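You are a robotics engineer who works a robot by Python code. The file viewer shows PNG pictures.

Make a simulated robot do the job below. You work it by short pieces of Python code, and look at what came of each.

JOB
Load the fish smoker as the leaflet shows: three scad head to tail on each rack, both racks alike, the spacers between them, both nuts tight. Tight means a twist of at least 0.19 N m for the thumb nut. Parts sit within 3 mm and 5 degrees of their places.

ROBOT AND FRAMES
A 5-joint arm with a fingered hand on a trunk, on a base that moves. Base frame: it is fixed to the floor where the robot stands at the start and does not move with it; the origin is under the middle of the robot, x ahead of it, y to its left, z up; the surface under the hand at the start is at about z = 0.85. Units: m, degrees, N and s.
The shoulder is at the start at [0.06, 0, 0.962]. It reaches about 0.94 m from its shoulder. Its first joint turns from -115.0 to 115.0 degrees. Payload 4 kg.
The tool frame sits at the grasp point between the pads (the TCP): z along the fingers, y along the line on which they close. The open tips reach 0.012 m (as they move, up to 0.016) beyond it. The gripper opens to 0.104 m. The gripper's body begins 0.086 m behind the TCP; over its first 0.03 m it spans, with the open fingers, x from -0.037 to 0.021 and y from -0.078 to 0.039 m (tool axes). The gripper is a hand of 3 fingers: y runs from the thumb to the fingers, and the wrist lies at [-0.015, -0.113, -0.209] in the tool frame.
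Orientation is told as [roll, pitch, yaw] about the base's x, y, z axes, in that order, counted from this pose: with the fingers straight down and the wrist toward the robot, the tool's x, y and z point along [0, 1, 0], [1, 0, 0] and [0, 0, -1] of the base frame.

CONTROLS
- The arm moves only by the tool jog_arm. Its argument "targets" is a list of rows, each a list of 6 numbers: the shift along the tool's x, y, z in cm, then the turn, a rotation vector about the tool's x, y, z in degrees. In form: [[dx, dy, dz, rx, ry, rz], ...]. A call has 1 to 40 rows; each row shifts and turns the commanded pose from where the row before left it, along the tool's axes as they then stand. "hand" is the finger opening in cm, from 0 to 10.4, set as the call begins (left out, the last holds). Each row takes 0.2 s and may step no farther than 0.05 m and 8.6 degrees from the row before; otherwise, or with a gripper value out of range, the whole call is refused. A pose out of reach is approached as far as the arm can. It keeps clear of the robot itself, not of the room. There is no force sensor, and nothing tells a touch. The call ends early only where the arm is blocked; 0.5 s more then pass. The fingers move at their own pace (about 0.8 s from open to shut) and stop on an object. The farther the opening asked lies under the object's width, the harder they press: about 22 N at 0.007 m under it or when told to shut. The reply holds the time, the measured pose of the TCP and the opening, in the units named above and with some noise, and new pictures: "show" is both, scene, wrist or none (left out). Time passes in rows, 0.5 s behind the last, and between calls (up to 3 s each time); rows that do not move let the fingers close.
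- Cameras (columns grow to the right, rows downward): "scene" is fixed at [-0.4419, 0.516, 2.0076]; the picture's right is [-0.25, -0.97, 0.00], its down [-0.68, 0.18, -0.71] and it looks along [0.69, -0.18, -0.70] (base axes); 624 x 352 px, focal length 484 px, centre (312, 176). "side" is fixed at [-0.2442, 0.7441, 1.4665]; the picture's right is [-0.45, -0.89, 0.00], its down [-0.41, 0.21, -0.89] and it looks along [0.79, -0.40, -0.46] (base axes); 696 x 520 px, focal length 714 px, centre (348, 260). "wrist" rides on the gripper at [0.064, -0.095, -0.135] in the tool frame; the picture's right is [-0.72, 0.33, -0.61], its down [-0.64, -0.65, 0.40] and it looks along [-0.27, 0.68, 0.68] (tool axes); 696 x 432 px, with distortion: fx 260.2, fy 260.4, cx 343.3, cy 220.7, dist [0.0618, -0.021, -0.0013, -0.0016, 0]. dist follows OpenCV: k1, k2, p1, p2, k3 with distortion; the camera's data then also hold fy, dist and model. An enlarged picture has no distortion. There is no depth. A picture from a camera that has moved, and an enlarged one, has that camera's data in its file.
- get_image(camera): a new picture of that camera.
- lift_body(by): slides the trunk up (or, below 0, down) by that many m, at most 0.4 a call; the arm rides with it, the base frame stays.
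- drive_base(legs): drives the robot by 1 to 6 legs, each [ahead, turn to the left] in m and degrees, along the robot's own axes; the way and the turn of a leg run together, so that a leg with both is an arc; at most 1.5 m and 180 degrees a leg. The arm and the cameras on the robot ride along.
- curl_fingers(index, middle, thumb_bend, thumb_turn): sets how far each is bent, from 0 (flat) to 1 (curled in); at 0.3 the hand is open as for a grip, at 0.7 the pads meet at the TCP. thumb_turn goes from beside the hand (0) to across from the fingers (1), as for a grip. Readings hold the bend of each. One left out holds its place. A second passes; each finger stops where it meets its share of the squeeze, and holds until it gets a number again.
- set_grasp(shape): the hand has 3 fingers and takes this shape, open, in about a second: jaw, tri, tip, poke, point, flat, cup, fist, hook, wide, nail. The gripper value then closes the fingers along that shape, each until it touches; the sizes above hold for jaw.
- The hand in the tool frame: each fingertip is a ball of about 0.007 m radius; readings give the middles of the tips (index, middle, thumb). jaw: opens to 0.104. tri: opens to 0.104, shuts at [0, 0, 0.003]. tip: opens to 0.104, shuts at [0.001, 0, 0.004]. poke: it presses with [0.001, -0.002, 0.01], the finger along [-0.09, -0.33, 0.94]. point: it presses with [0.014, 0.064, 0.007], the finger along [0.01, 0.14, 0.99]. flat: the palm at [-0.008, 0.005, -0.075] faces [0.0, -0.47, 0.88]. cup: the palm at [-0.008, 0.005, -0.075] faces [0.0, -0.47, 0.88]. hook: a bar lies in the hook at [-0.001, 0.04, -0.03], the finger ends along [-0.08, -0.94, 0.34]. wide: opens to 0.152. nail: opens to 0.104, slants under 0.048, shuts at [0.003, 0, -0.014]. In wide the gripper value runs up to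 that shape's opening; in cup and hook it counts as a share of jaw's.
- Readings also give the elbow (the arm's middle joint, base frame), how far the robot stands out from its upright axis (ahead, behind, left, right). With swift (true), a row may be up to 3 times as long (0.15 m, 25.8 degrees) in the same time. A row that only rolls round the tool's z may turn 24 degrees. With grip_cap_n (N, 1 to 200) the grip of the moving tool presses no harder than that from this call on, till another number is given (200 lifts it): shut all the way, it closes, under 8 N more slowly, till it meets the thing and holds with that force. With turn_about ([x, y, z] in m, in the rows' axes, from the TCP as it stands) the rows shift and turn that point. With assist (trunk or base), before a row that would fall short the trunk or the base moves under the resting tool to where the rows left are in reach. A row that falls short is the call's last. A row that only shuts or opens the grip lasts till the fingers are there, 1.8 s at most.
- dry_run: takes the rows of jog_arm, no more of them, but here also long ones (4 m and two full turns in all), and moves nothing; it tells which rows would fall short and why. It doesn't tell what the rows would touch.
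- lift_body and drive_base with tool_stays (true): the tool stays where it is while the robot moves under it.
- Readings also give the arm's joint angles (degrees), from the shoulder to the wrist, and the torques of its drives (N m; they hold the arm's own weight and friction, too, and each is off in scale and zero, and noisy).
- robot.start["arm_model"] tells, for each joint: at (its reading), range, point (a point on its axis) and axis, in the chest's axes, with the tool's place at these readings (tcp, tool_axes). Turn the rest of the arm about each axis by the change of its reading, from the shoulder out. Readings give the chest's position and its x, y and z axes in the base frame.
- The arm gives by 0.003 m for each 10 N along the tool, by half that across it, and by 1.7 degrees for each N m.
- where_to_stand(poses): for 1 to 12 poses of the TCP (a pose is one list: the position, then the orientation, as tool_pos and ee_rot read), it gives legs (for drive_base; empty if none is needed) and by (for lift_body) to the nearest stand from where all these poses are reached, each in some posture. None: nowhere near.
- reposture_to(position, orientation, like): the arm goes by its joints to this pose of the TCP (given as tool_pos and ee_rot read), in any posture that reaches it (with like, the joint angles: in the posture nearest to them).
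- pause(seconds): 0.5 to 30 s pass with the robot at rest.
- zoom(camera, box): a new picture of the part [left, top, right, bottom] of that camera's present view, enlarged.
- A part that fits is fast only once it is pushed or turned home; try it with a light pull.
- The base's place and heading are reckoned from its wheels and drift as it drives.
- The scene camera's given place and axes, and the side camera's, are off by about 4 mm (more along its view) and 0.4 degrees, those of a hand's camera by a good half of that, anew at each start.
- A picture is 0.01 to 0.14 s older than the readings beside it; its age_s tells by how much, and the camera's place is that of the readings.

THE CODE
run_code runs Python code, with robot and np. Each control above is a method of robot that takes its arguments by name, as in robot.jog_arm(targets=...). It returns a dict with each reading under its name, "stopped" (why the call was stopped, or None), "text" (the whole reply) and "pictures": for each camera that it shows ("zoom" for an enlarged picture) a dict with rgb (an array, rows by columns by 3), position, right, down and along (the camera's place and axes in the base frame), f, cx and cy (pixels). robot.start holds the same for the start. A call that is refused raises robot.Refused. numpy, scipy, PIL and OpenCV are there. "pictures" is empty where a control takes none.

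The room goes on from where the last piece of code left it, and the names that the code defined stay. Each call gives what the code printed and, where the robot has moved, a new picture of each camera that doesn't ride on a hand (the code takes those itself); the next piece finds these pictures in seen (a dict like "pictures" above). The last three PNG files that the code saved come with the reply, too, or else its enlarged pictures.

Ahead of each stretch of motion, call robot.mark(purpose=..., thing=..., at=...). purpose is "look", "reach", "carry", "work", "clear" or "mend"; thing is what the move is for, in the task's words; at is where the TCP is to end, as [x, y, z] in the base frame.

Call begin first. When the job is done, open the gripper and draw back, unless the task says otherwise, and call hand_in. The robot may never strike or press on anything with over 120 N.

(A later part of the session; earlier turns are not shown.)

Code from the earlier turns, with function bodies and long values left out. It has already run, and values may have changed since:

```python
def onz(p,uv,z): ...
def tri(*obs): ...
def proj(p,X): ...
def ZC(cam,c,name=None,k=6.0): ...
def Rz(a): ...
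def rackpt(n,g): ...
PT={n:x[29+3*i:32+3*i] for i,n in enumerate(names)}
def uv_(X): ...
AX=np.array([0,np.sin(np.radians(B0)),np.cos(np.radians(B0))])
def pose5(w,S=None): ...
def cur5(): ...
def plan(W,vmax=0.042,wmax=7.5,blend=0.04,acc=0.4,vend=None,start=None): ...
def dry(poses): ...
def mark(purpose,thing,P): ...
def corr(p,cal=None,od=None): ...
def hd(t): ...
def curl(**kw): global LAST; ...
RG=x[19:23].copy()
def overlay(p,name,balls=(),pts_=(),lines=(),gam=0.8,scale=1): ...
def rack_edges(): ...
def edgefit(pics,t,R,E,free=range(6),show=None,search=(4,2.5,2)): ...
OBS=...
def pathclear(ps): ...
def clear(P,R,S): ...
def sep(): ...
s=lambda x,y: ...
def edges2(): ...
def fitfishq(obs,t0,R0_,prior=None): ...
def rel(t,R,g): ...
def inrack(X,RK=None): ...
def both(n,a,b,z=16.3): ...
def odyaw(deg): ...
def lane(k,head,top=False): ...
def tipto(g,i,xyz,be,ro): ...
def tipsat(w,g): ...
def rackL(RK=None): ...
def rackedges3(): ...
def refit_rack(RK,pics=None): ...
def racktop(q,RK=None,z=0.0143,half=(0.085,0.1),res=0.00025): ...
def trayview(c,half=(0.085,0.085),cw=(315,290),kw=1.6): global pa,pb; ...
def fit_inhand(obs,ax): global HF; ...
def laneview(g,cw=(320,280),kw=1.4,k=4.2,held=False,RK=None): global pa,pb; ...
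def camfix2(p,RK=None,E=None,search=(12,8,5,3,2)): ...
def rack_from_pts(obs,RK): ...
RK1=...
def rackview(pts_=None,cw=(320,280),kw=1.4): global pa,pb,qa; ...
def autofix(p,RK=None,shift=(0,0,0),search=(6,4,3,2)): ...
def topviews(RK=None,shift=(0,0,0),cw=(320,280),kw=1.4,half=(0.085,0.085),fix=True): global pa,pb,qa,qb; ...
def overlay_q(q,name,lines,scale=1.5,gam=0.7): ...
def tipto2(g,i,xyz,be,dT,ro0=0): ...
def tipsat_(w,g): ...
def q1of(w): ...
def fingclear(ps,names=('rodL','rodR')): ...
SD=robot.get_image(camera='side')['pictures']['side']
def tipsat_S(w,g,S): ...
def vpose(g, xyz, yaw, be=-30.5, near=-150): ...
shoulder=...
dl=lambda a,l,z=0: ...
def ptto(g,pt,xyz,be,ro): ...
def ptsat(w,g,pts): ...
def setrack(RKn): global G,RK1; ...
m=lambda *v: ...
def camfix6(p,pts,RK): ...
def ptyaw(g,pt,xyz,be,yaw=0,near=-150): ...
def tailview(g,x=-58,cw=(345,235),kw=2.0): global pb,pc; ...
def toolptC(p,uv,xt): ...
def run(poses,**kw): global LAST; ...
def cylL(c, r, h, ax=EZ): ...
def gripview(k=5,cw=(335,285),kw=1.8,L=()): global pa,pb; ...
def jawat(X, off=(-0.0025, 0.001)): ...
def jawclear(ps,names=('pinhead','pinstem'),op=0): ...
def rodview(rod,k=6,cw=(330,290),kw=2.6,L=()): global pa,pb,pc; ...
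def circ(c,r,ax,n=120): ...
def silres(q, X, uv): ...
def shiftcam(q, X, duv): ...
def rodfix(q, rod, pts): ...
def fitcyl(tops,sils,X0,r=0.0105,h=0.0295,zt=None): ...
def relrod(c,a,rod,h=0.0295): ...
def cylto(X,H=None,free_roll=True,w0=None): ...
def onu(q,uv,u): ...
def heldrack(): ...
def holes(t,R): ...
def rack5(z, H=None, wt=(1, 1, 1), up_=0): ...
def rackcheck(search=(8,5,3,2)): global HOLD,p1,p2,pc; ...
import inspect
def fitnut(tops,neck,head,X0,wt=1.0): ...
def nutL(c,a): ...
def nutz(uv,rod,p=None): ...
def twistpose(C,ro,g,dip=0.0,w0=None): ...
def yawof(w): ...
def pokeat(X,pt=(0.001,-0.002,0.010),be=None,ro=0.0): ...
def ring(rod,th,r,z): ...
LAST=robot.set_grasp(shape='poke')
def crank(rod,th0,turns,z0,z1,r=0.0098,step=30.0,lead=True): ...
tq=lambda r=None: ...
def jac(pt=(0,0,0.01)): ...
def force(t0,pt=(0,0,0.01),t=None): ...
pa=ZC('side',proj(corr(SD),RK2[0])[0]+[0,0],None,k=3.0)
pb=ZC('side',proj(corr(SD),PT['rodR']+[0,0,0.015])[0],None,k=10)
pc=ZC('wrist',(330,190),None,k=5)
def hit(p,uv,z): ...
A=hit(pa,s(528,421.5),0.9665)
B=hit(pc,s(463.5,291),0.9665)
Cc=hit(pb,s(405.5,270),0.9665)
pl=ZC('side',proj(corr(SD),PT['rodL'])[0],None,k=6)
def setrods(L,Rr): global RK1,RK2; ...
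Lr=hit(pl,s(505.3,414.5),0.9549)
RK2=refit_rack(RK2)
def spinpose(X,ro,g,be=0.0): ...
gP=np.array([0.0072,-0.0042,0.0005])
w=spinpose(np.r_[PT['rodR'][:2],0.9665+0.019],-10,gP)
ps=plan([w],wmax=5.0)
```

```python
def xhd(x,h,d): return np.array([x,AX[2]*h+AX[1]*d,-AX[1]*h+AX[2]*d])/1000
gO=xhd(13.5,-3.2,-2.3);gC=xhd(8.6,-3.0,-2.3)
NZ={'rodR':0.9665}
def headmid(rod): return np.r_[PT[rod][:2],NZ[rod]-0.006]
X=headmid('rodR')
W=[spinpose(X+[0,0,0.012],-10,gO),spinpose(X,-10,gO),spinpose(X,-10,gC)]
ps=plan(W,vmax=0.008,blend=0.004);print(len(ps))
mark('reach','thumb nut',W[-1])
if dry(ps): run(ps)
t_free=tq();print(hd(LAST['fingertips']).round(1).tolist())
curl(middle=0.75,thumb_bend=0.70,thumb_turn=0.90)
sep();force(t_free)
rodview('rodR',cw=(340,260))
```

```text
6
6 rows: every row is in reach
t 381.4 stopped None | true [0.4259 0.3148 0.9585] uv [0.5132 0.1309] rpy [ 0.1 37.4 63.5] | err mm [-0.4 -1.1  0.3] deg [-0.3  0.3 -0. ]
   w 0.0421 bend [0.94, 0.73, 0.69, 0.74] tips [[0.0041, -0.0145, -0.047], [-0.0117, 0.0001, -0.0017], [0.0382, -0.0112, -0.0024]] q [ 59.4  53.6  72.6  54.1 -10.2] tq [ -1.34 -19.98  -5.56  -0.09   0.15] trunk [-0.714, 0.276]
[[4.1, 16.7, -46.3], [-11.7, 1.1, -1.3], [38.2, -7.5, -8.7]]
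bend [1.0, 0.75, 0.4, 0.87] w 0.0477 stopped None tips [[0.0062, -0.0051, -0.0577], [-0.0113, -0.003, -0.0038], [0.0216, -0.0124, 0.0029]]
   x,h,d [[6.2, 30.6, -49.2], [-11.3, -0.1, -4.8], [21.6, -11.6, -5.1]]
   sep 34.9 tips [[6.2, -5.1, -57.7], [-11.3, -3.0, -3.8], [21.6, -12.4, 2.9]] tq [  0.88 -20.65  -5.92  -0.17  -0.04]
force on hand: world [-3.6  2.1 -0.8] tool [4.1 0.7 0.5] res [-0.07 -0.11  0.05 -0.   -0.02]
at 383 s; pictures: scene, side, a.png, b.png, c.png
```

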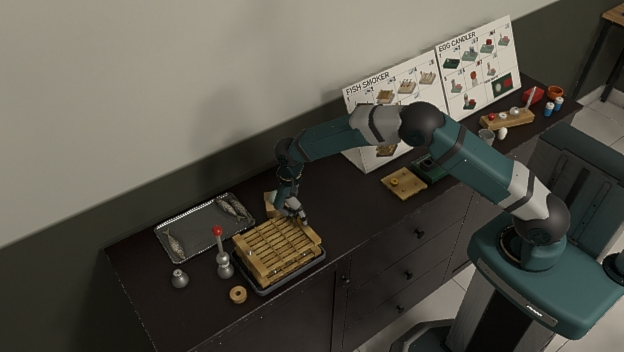

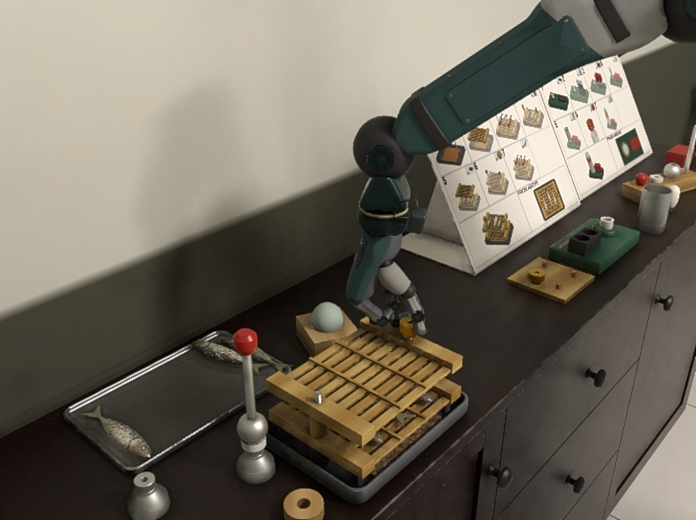

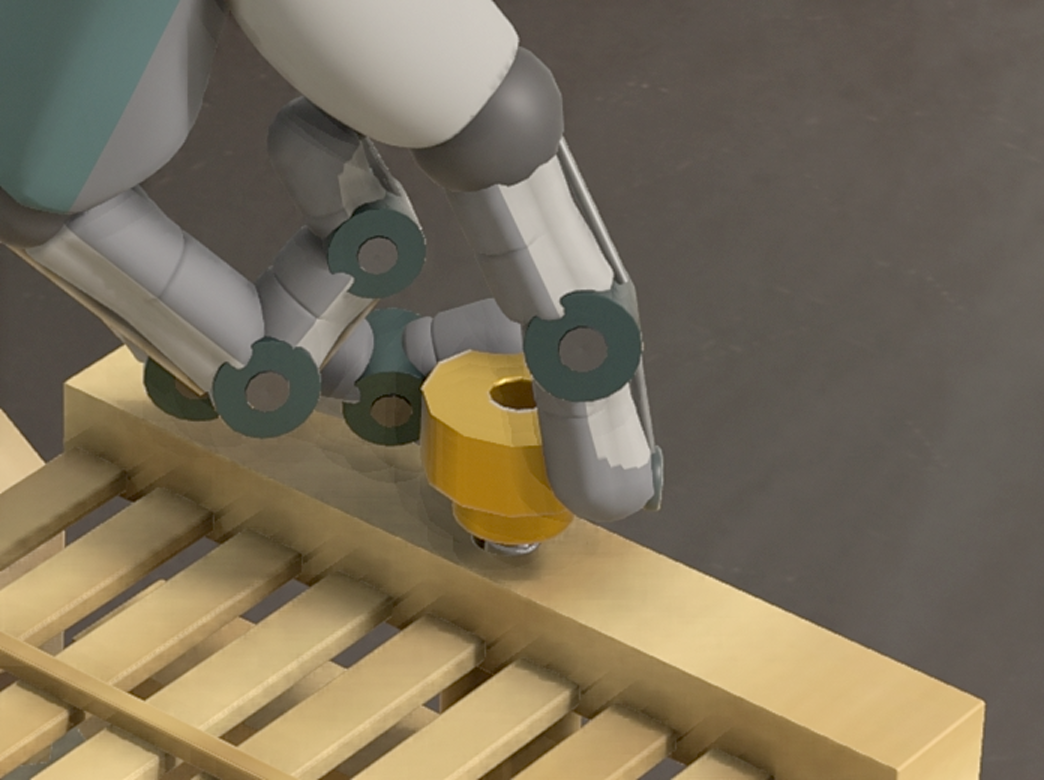

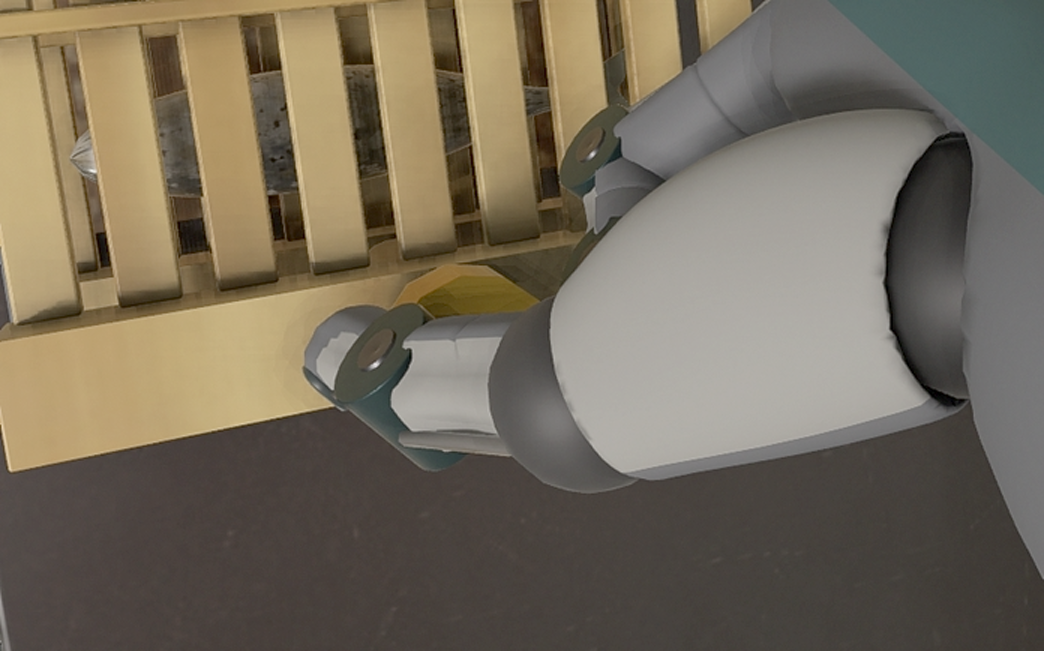

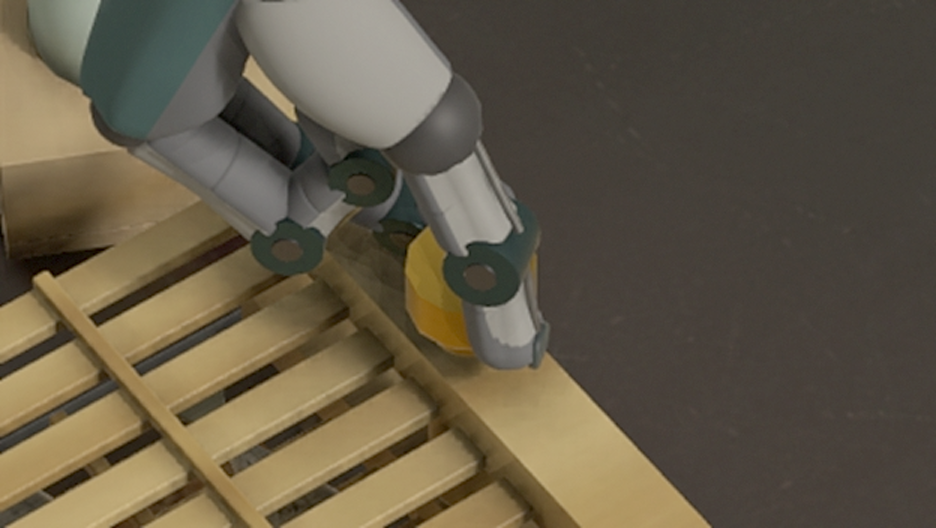

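```python
def spin(rod,r0,r1,g,step=8.0,pitch=0.00125,z0=None):
    n=int(np.ceil(abs(r1-r0)/step));X=headmid(rod) if z0 is None else np.r_[PT[rod][:2],z0];u=np.arange(1,n+1)/n
    return [pose5(spinpose(X-[0,0,pitch*(r1-r0)*k/360],r0+(r1-r0)*k,g)) for k in u]
ps=spin('rodR',-10,80,gC,step=7.6)
mark('work','thumb nut',ps[-1][0])
if dry(ps): run(ps)
print(hd(LAST['fingertips']).round(1).tolist());sep()
rodview('rodR',cw=(340,260))
```

```text
12 rows: every row is in reach
t 385.4 stopped None | true [0.4164 0.3105 0.9577] uv [0.5027 0.1306] rpy [  0.1  37.  -29.3] | err mm [ 0.6  2.5 -0.2] deg [ 0.1 -0.  -0.2]
   w 0.0482 bend [1.0, 0.75, 0.37, 0.88] tips [[0.0062, -0.0051, -0.0577], [-0.011, -0.0035, -0.0058], [0.0199, -0.0132, 0.0026]] q [61.8 44.7 89.8 45.4 80.2] tq [  1.75 -16.13  -3.42   1.01  -0.03] trunk [-0.714, 0.276]
[[6.2, 30.6, -49.2], [-11.0, 0.7, -6.7], [19.9, -12.1, -5.9]]
   sep 33.5 tips [[6.2, -5.1, -57.7], [-11.0, -3.5, -5.8], [19.9, -13.2, 2.6]] tq [  1.75 -16.13  -3.42   1.01  -0.03]
at 385 s; pictures: scene, side, a.png, b.png, c.png
```

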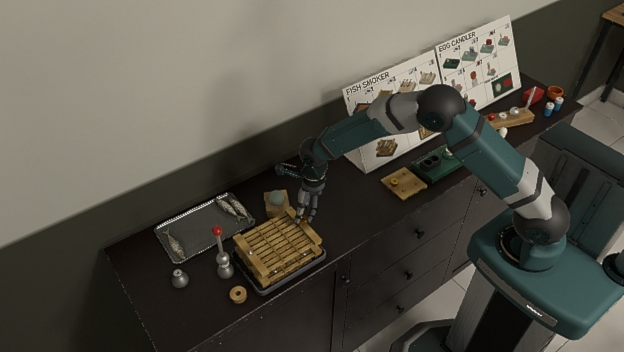

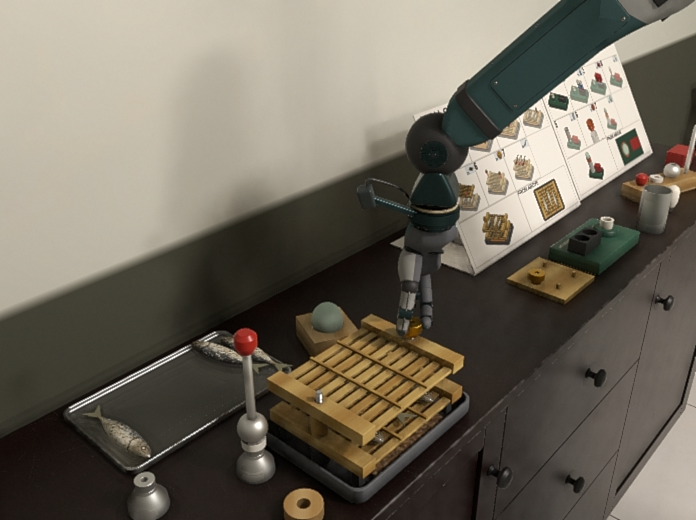

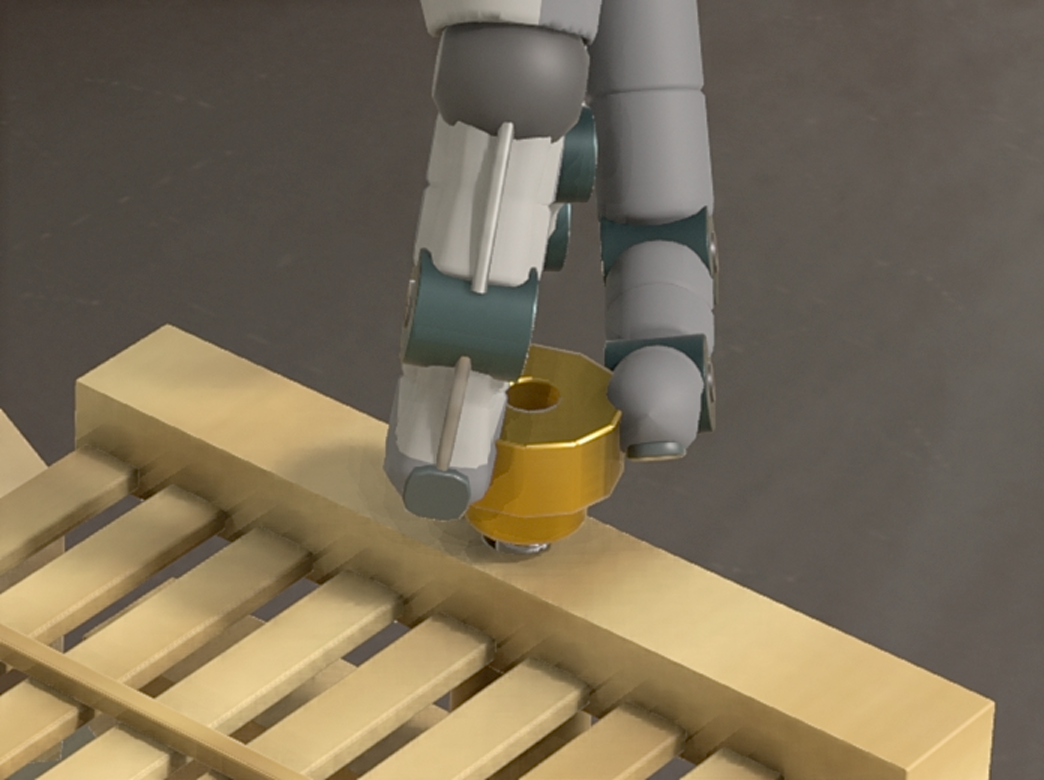

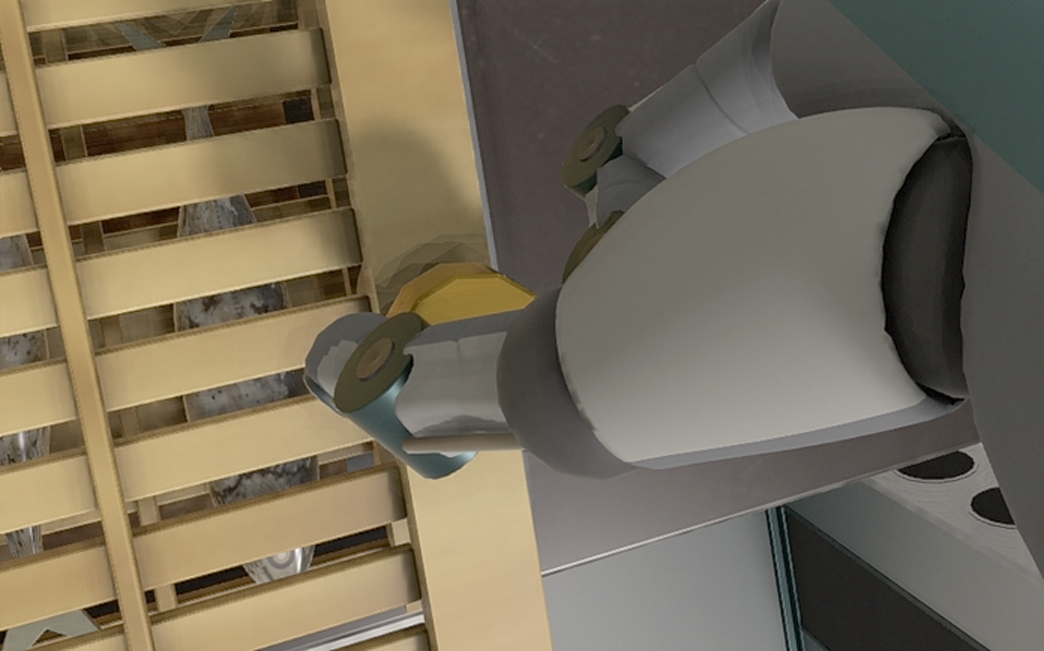

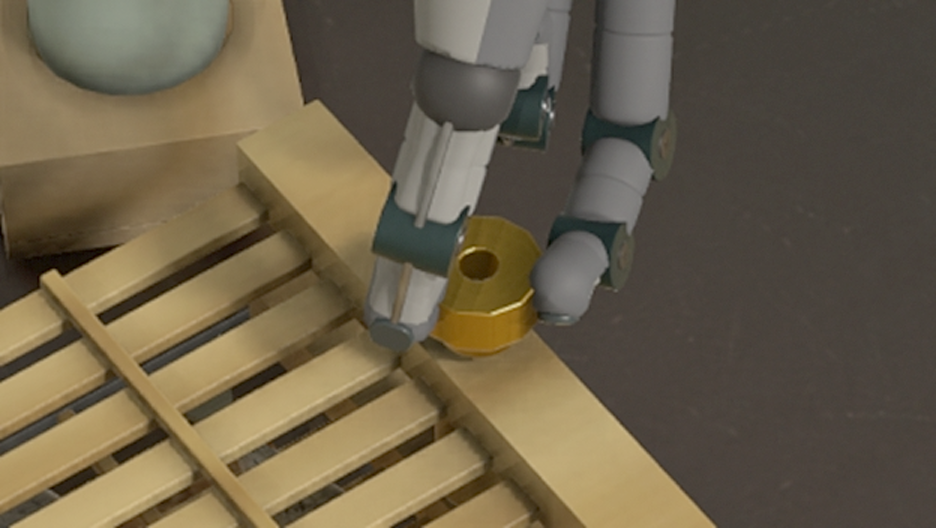

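```python
def remeasure(show=False):
    global RK2,RK1
    cs=proj(corr(SD),RK2[0])[0];P_=[ZC('side',cs+[-45,8]),ZC('side',cs+[50,-5]),ZC('side',cs+[0,25])]
    RKn=edgefit(P_,RK2[0],RK2[1],rack_edges(),free=[0,1,5],search=(14,9,5,3,2))
    Q=RKn[1]@RK2[1].T;T=lambda X:RKn[0]+Q@(np.array(X)-RK2[0])
    for k in ('rodL','rodR'):
        n=T(PT[k]);print(' ',k,'moved mm',((n-PT[k])[:2]*1000).round(2),end='');PT[k]=n;OBS[k]=(T(OBS[k][0]),T(OBS[k][1]),OBS[k][2])
    print();RK1=(T(RK1[0]),Q@RK1[1]);RK2=RKn
    return P_
remeasure()
print(hit(pa,s(533,395.5),0.9661),hit(pc,s(478,265),0.9661),PT['rodR'])
def nutin(rod):
    P,R=pose5(cur5());v=R.T@(headmid(rod)-P);print('nut in hand x,h,d',hd([v]).round(1));return v
NZ['rodR']=0.9661
g0=nutin('rodR')
```

```text
edges 268 median 0.51 t [0.3867 0.3966 0.9258] yaw,far-down,left-up [21.4  0.   0. ]
  rodL moved mm [ 0.36 -1.17]  rodR moved mm [-0.48 -1.5 ]
[0.4166 0.3151 0.9661] [0.4171 0.3153 0.9661] [0.4168 0.3155 0.9549]
nut in hand x,h,d [[ 7.1 -2.7 -2.2]]
at 385 s; pictures: 1045_zoom.png, 1046_zoom.png, 1047_zoom.png
```

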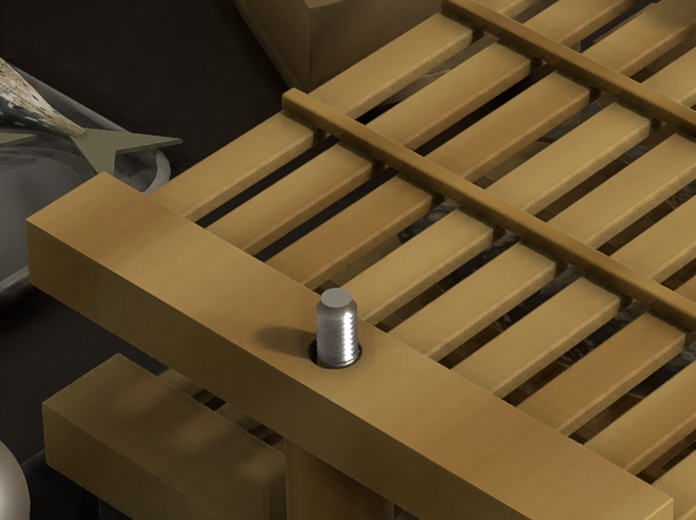

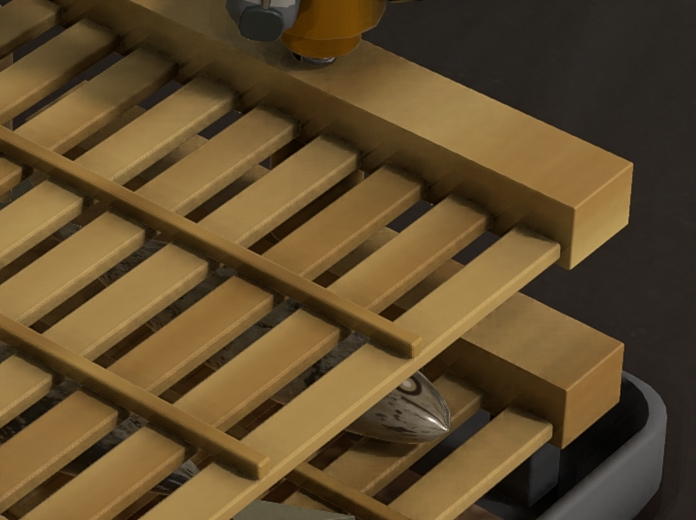

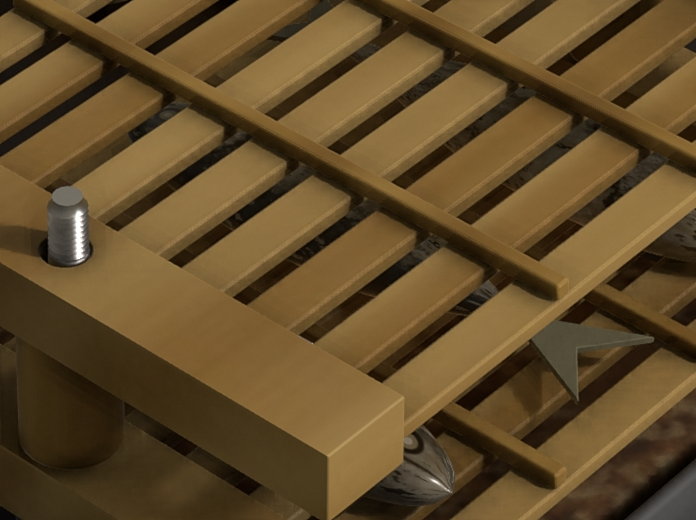

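```python
def spin(rod,r0,r1,g,step=8.0,pitch=0.00125,g0=None,nb=2):
    n=int(np.ceil(abs(r1-r0)/step));X=headmid(rod);o=[]
    for i in range(1,n+1):
        k=i/n;gg=g if g0 is None else g0+(g-g0)*min(1,i/nb)
        o.append(pose5(spinpose(X-[0,0,pitch*(r1-r0)*k/360],r0+(r1-r0)*k,gg)))
    return o
gC=xhd(5.2,-2.0,-3.0)
ps=spin('rodR',80,169,gC,step=8.1,g0=g0)
mark('work','thumb nut',ps[-1][0])
if dry(ps): run(ps)
print(hd(LAST['fingertips']).round(1).tolist());sep()
remeasure();rodview('rodR',cw=(340,260))
```

```text
11 rows: every row is in reach
t 387.9 stopped None | true [0.412  0.3171 0.9571] uv [0.5012 0.1384] rpy [   0.1   37.3 -112.5] | err mm [0.7 1.5 0.3] deg [ 0.2 -0.2  0. ]
   w 0.0486 bend [1.0, 0.75, 0.36, 0.88] tips [[0.0062, -0.0051, -0.0577], [-0.0118, -0.004, -0.0052], [0.0196, -0.0141, 0.0034]] q [ 56.4  41.7  96.   42.  168.8] tq [  1.3  -13.88  -2.1    1.3    0.27] trunk [-0.714, 0.276]
[[6.2, 30.6, -49.2], [-11.8, -0.1, -6.6], [19.6, -13.3, -5.8]]
   sep 34.1 tips [[6.2, -5.1, -57.7], [-11.8, -4.0, -5.2], [19.6, -14.1, 3.4]] tq [  1.3  -13.88  -2.1    1.3    0.27]
edges 265 median 0.5 t [0.3867 0.3966 0.9258] yaw,far-down,left-up [21.4  0.   0. ]
  rodL moved mm [-0.   -0.03]  rodR moved mm [ 0.   -0.03]
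at 388 s; pictures: scene, side, a.png, b.png, c.png
```

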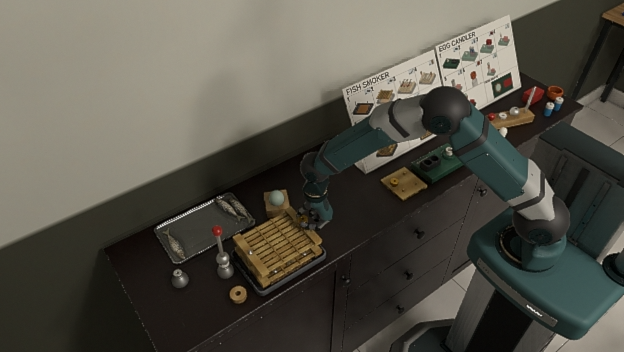

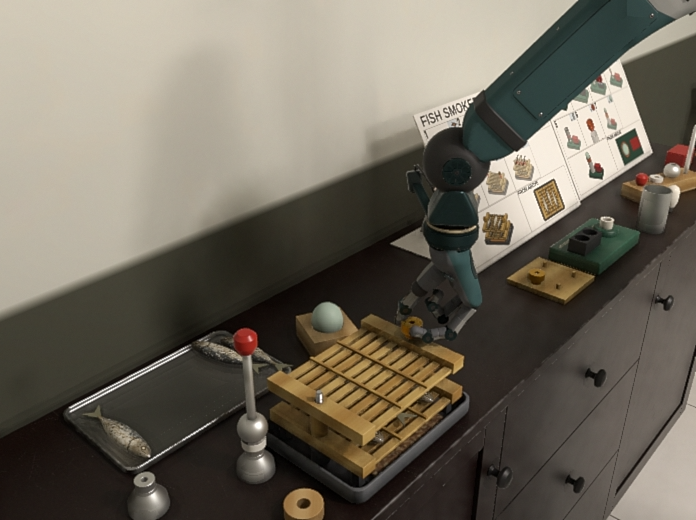

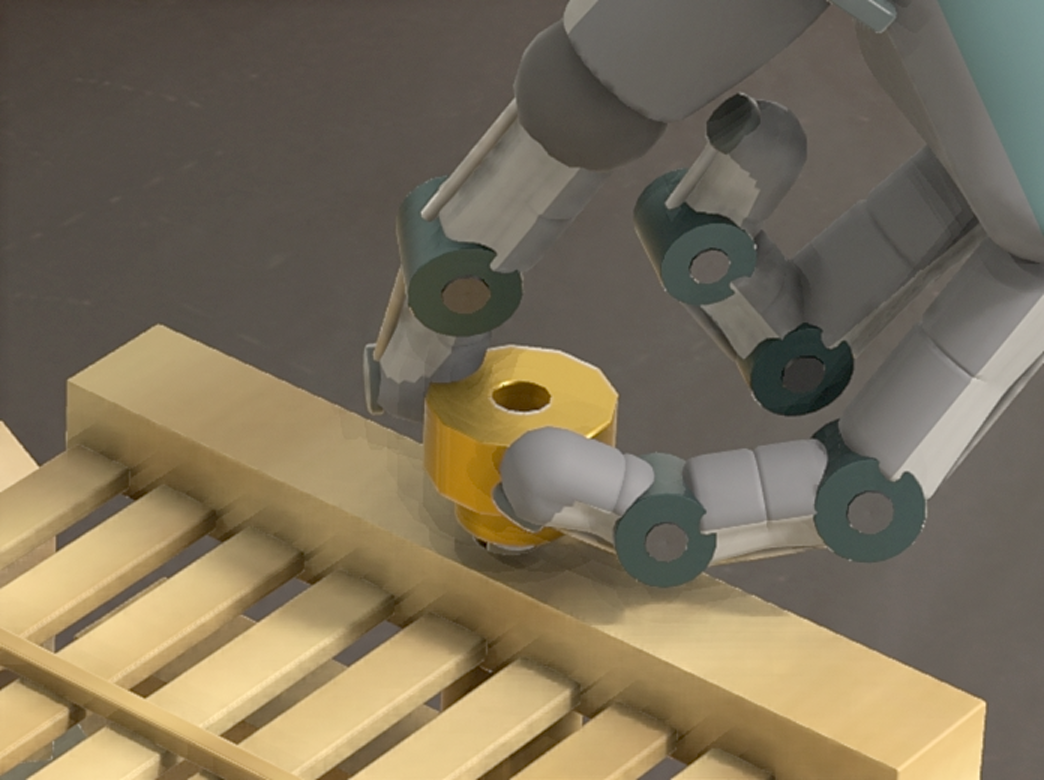

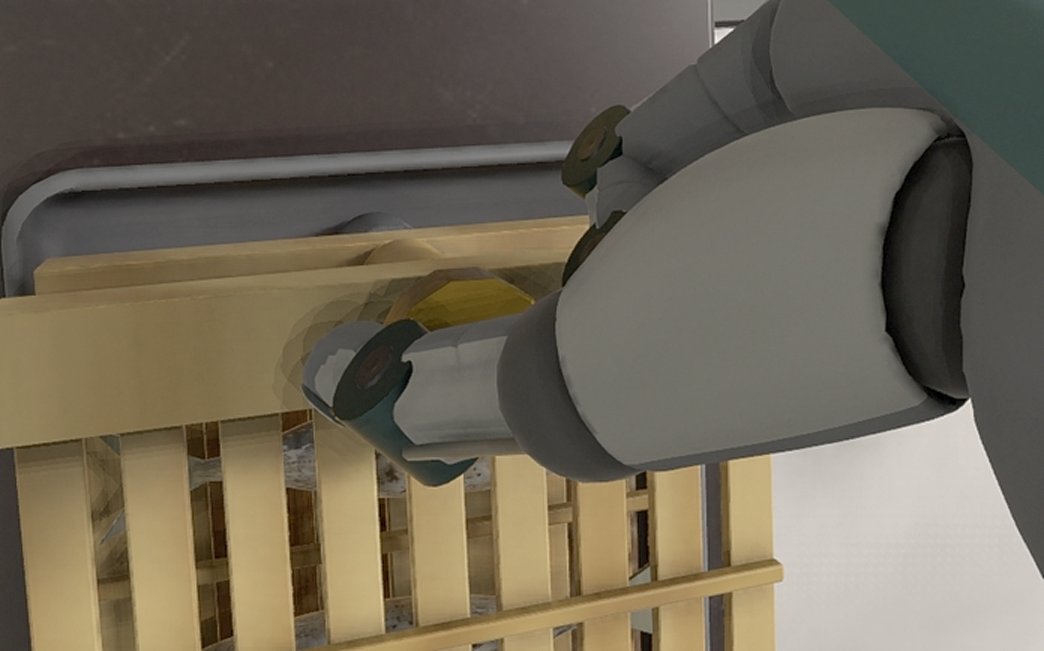

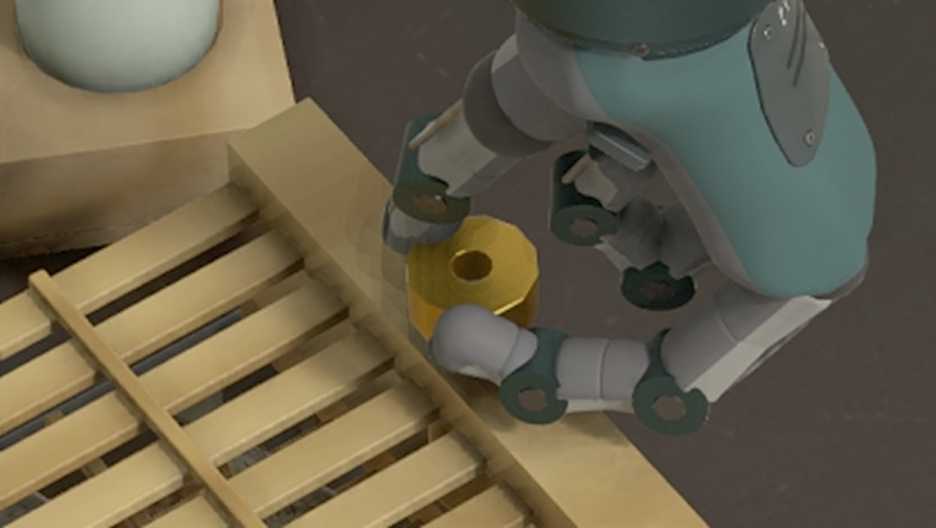

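```python
NZ['rodR']=nutz(s(521.5,397),'rodR')
def ramp(r0,r1,vmax,a):
    L=abs(r1-r0);n=2
    while True:
        v=np.minimum(vmax,a*np.minimum(np.arange(1,n+1),np.arange(n,0,-1)))
        if v.sum()>=L: break
        n+=1
    return r0+np.sign(r1-r0)*np.cumsum(v)*L/v.sum()
def backstroke(rod,r0,r1,gA,gB,gOp,vmax=21):
    X=headmid(rod);rs=ramp(r0,r1,vmax,7);n=len(rs);o=[pose5(spinpose(X,r0,(gA+gOp)/2))]
    for i,r in enumerate(rs): o.append(pose5(spinpose(X,r,gOp if i<n-1 else (gOp+gB)/2)))
    return o+[pose5(spinpose(X,r1,gB))]
def forestroke(rod,r0,r1,g,vmax=12,pitch=0.00125):
    X=headmid(rod);return [pose5(spinpose(X-[0,0,pitch*(r-r0)/360],r,g)) for r in ramp(r0,r1,vmax,5)]
g0=nutin('rodR')
gO=xhd(14,-3.8,-4.0);gC=xhd(6.6,-4.3,-4.0)
ps=backstroke('rodR',169,-169,g0,gC,gO);print(len(ps));pathclear(ps)
if dry(ps):
    mark('reach','thumb nut',ps[-1][0])
    curl(thumb_bend=0.68,thumb_turn=0.69)
    if LAST['fingertips'][2][0]>0.033:
        run(ps,swift=True);t_free=tq();print(hd(LAST['fingertips']).round(1).tolist())
        curl(thumb_bend=0.70,thumb_turn=0.865);sep()
remeasure();rodview('rodR',cw=(340,260))
```

```text
nut top z 0.9658 gap 4.50 mm, col err 0.3 px
nut in hand x,h,d [[ 5.2 -2.  -3. ]]
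21
clearance (0.046, 'thumb', 'rodR', 'D', 0.513, 'q6', 47) max D 0.607 q6 47 60
21 rows: every row is in reach
bend [1.0, 0.75, 0.34, 0.73] w 0.0536 stopped None tips [[0.0062, -0.0051, -0.0577], [-0.0106, -0.0049, -0.0038], [0.0399, -0.0228, -0.0014]]
   x,h,d [[6.2, 30.6, -49.2], [-10.6, -1.6, -6.0], [39.9, -17.4, -14.8]]
t 393.9 stopped None | true [0.4096 0.3175 0.9565] uv [0.499  0.1397] rpy [  -0.    36.9 -132.8] | err mm [0.5 0.7 0.7] deg [-0.1  0.1  0.1]
   w 0.0536 bend [1.0, 0.75, 0.34, 0.73] tips [[0.0062, -0.0051, -0.0577], [-0.0101, -0.0028, -0.0046], [0.0403, -0.023, -0.0013]] q [  54.7   42.6   94.5   43.  -169.3] tq [  0.12 -16.78  -5.18   0.08   0.03] trunk [-0.714, 0.276]
[[6.2, 30.6, -49.2], [-10.1, 0.5, -5.4], [40.3, -17.6, -14.9]]
bend [1.0, 0.75, 0.38, 0.84] w 0.0487 stopped None tips [[0.0062, -0.0051, -0.0577], [-0.0099, -0.0027, -0.0059], [0.026, -0.0111, 0.0025]]
   x,h,d [[6.2, 30.6, -49.2], [-9.9, 1.4, -6.3], [26.0, -10.4, -4.7]]
   sep 37.8 tips [[6.2, -5.1, -57.7], [-9.9, -2.7, -5.9], [26.0, -11.1, 2.5]] tq [  2.15 -16.63  -4.36   0.71   0.32]
edges 262 median 0.49 t [0.3867 0.3965 0.9258] yaw,far-down,left-up [21.41  0.    0.  ]
  rodL moved mm [ 0.02 -0.03]  rodR moved mm [ 0.05 -0.02]
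at 395 s; pictures: scene, side, a.png, b.png, c.png
```

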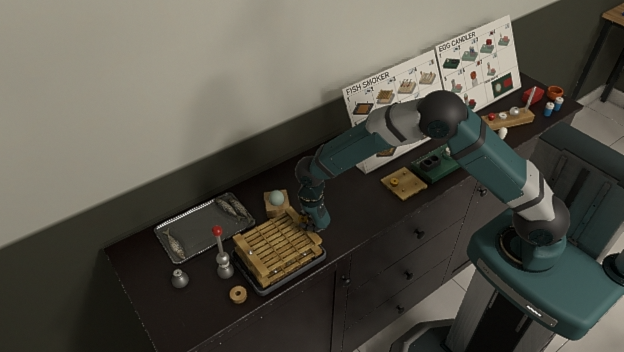

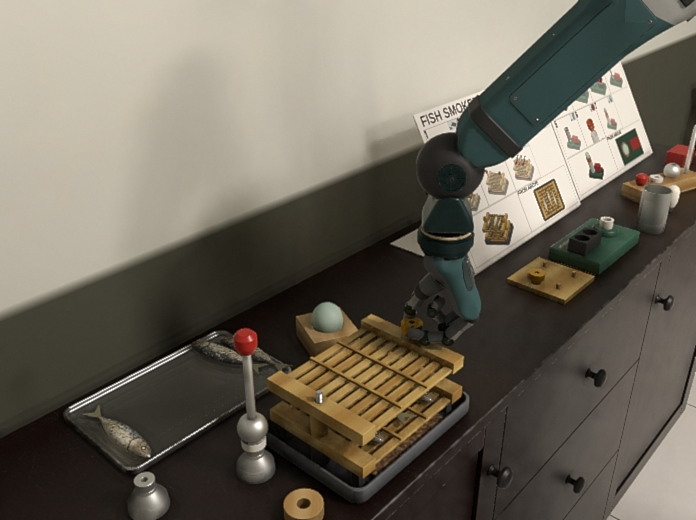

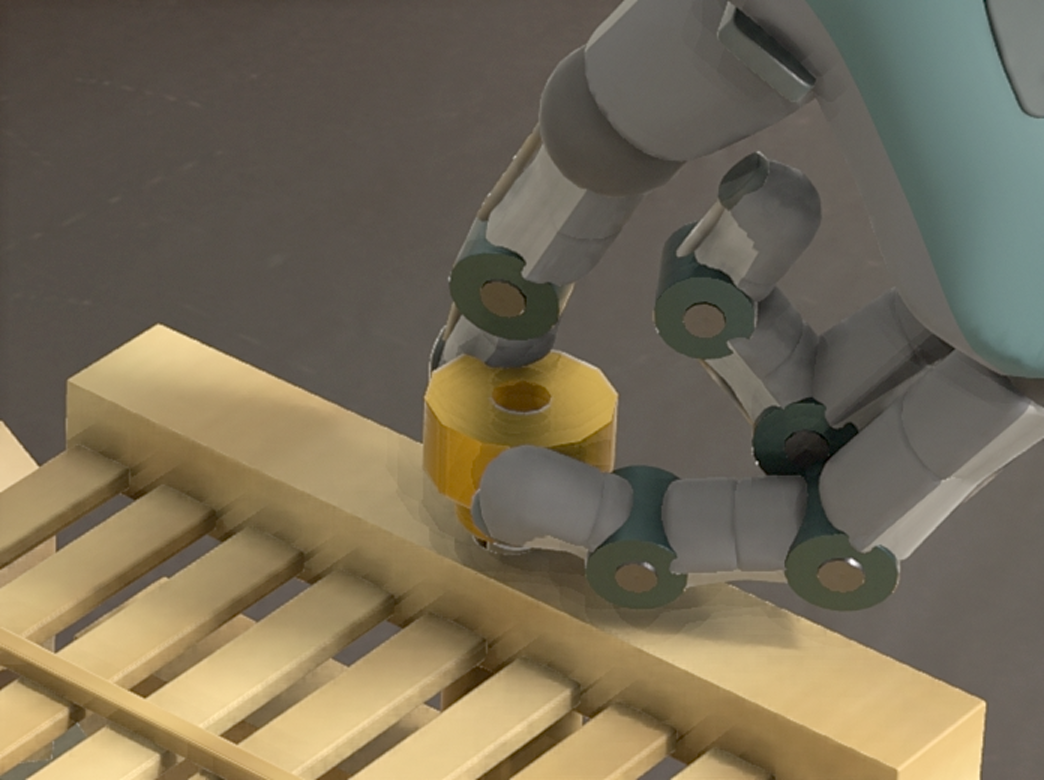

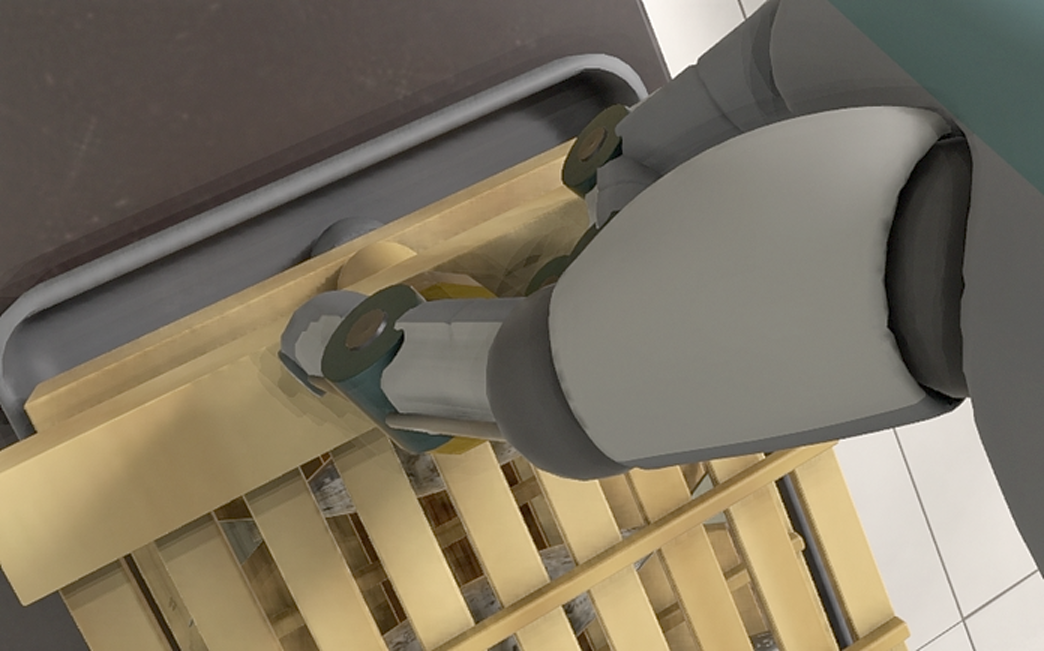

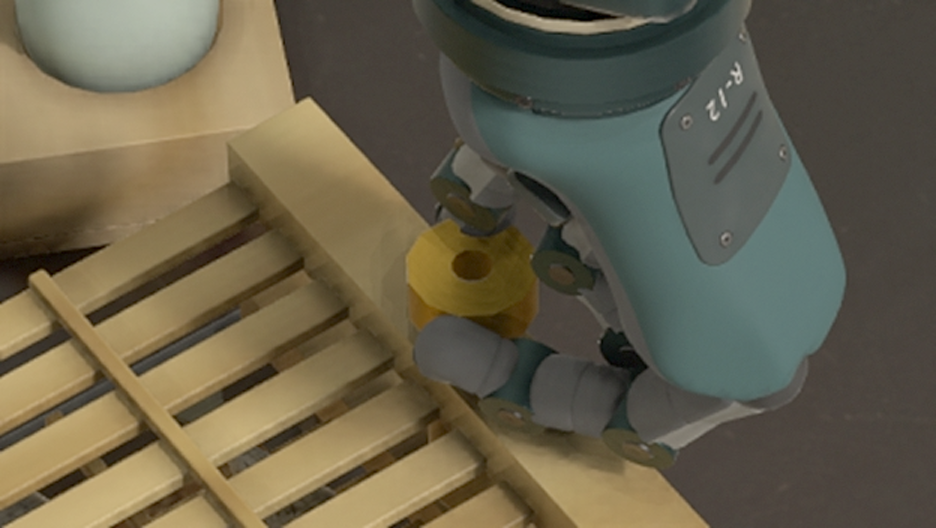

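```python
def forestroke(rod,r0,r1,g,vmax=12,pitch=0.00125,g0=None):
    X=headmid(rod);return [pose5(spinpose(X-[0,0,pitch*(r-r0)/360],r,g if (g0 is None or i>0) else (g+g0)/2)) for i,r in enumerate(ramp(r0,r1,vmax,5))]
g0=gC;gC=xhd(8.2,-4.5,-4.0)
ps=forestroke('rodR',-169,169,gC,g0=g0);print(len(ps))
mark('work','thumb nut',ps[-1][0])
if dry(ps): run(ps,swift=True)
print(hd(LAST['fingertips']).round(1).tolist());sep()
remeasure();rodview('rodR',cw=(340,260))
```

```text
30
30 rows: every row is in reach
t 401.8 stopped None | true [0.4085 0.3113 0.9521] uv [0.4958 0.1343] rpy [  -0.    36.9 -112.7] | err mm [ 0.9 -3.1 -2.5] deg [-0.1  0.  -0.4]
   w 0.0469 bend [1.0, 0.76, 0.83, 0.84] tips [[0.0062, -0.0051, -0.0577], [-0.0103, -0.0052, -0.007], [0.025, -0.0036, 0.0]] q [ 56.3  41.6  97.   41.6 169.1] tq [ -1.82 -17.03  -5.88  -0.64  -0.12] trunk [-0.714, 0.276]
[[6.2, 30.6, -49.2], [-10.3, 0.1, -8.7], [25.0, -2.9, -2.2]]
   sep 36.0 tips [[6.2, -5.1, -57.7], [-10.3, -5.2, -7.0], [25.0, -3.6, 0.0]] tq [ -1.82 -17.03  -5.88  -0.64  -0.12]
edges 262 median 0.48 t [0.3858 0.3955 0.9258] yaw,far-down,left-up [20.95  0.    0.  ]
  rodL moved mm [-0.21 -0.72]  rodR moved mm [-1.53 -1.22]
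at 402 s; pictures: scene, side, a.png, b.png, c.png
```

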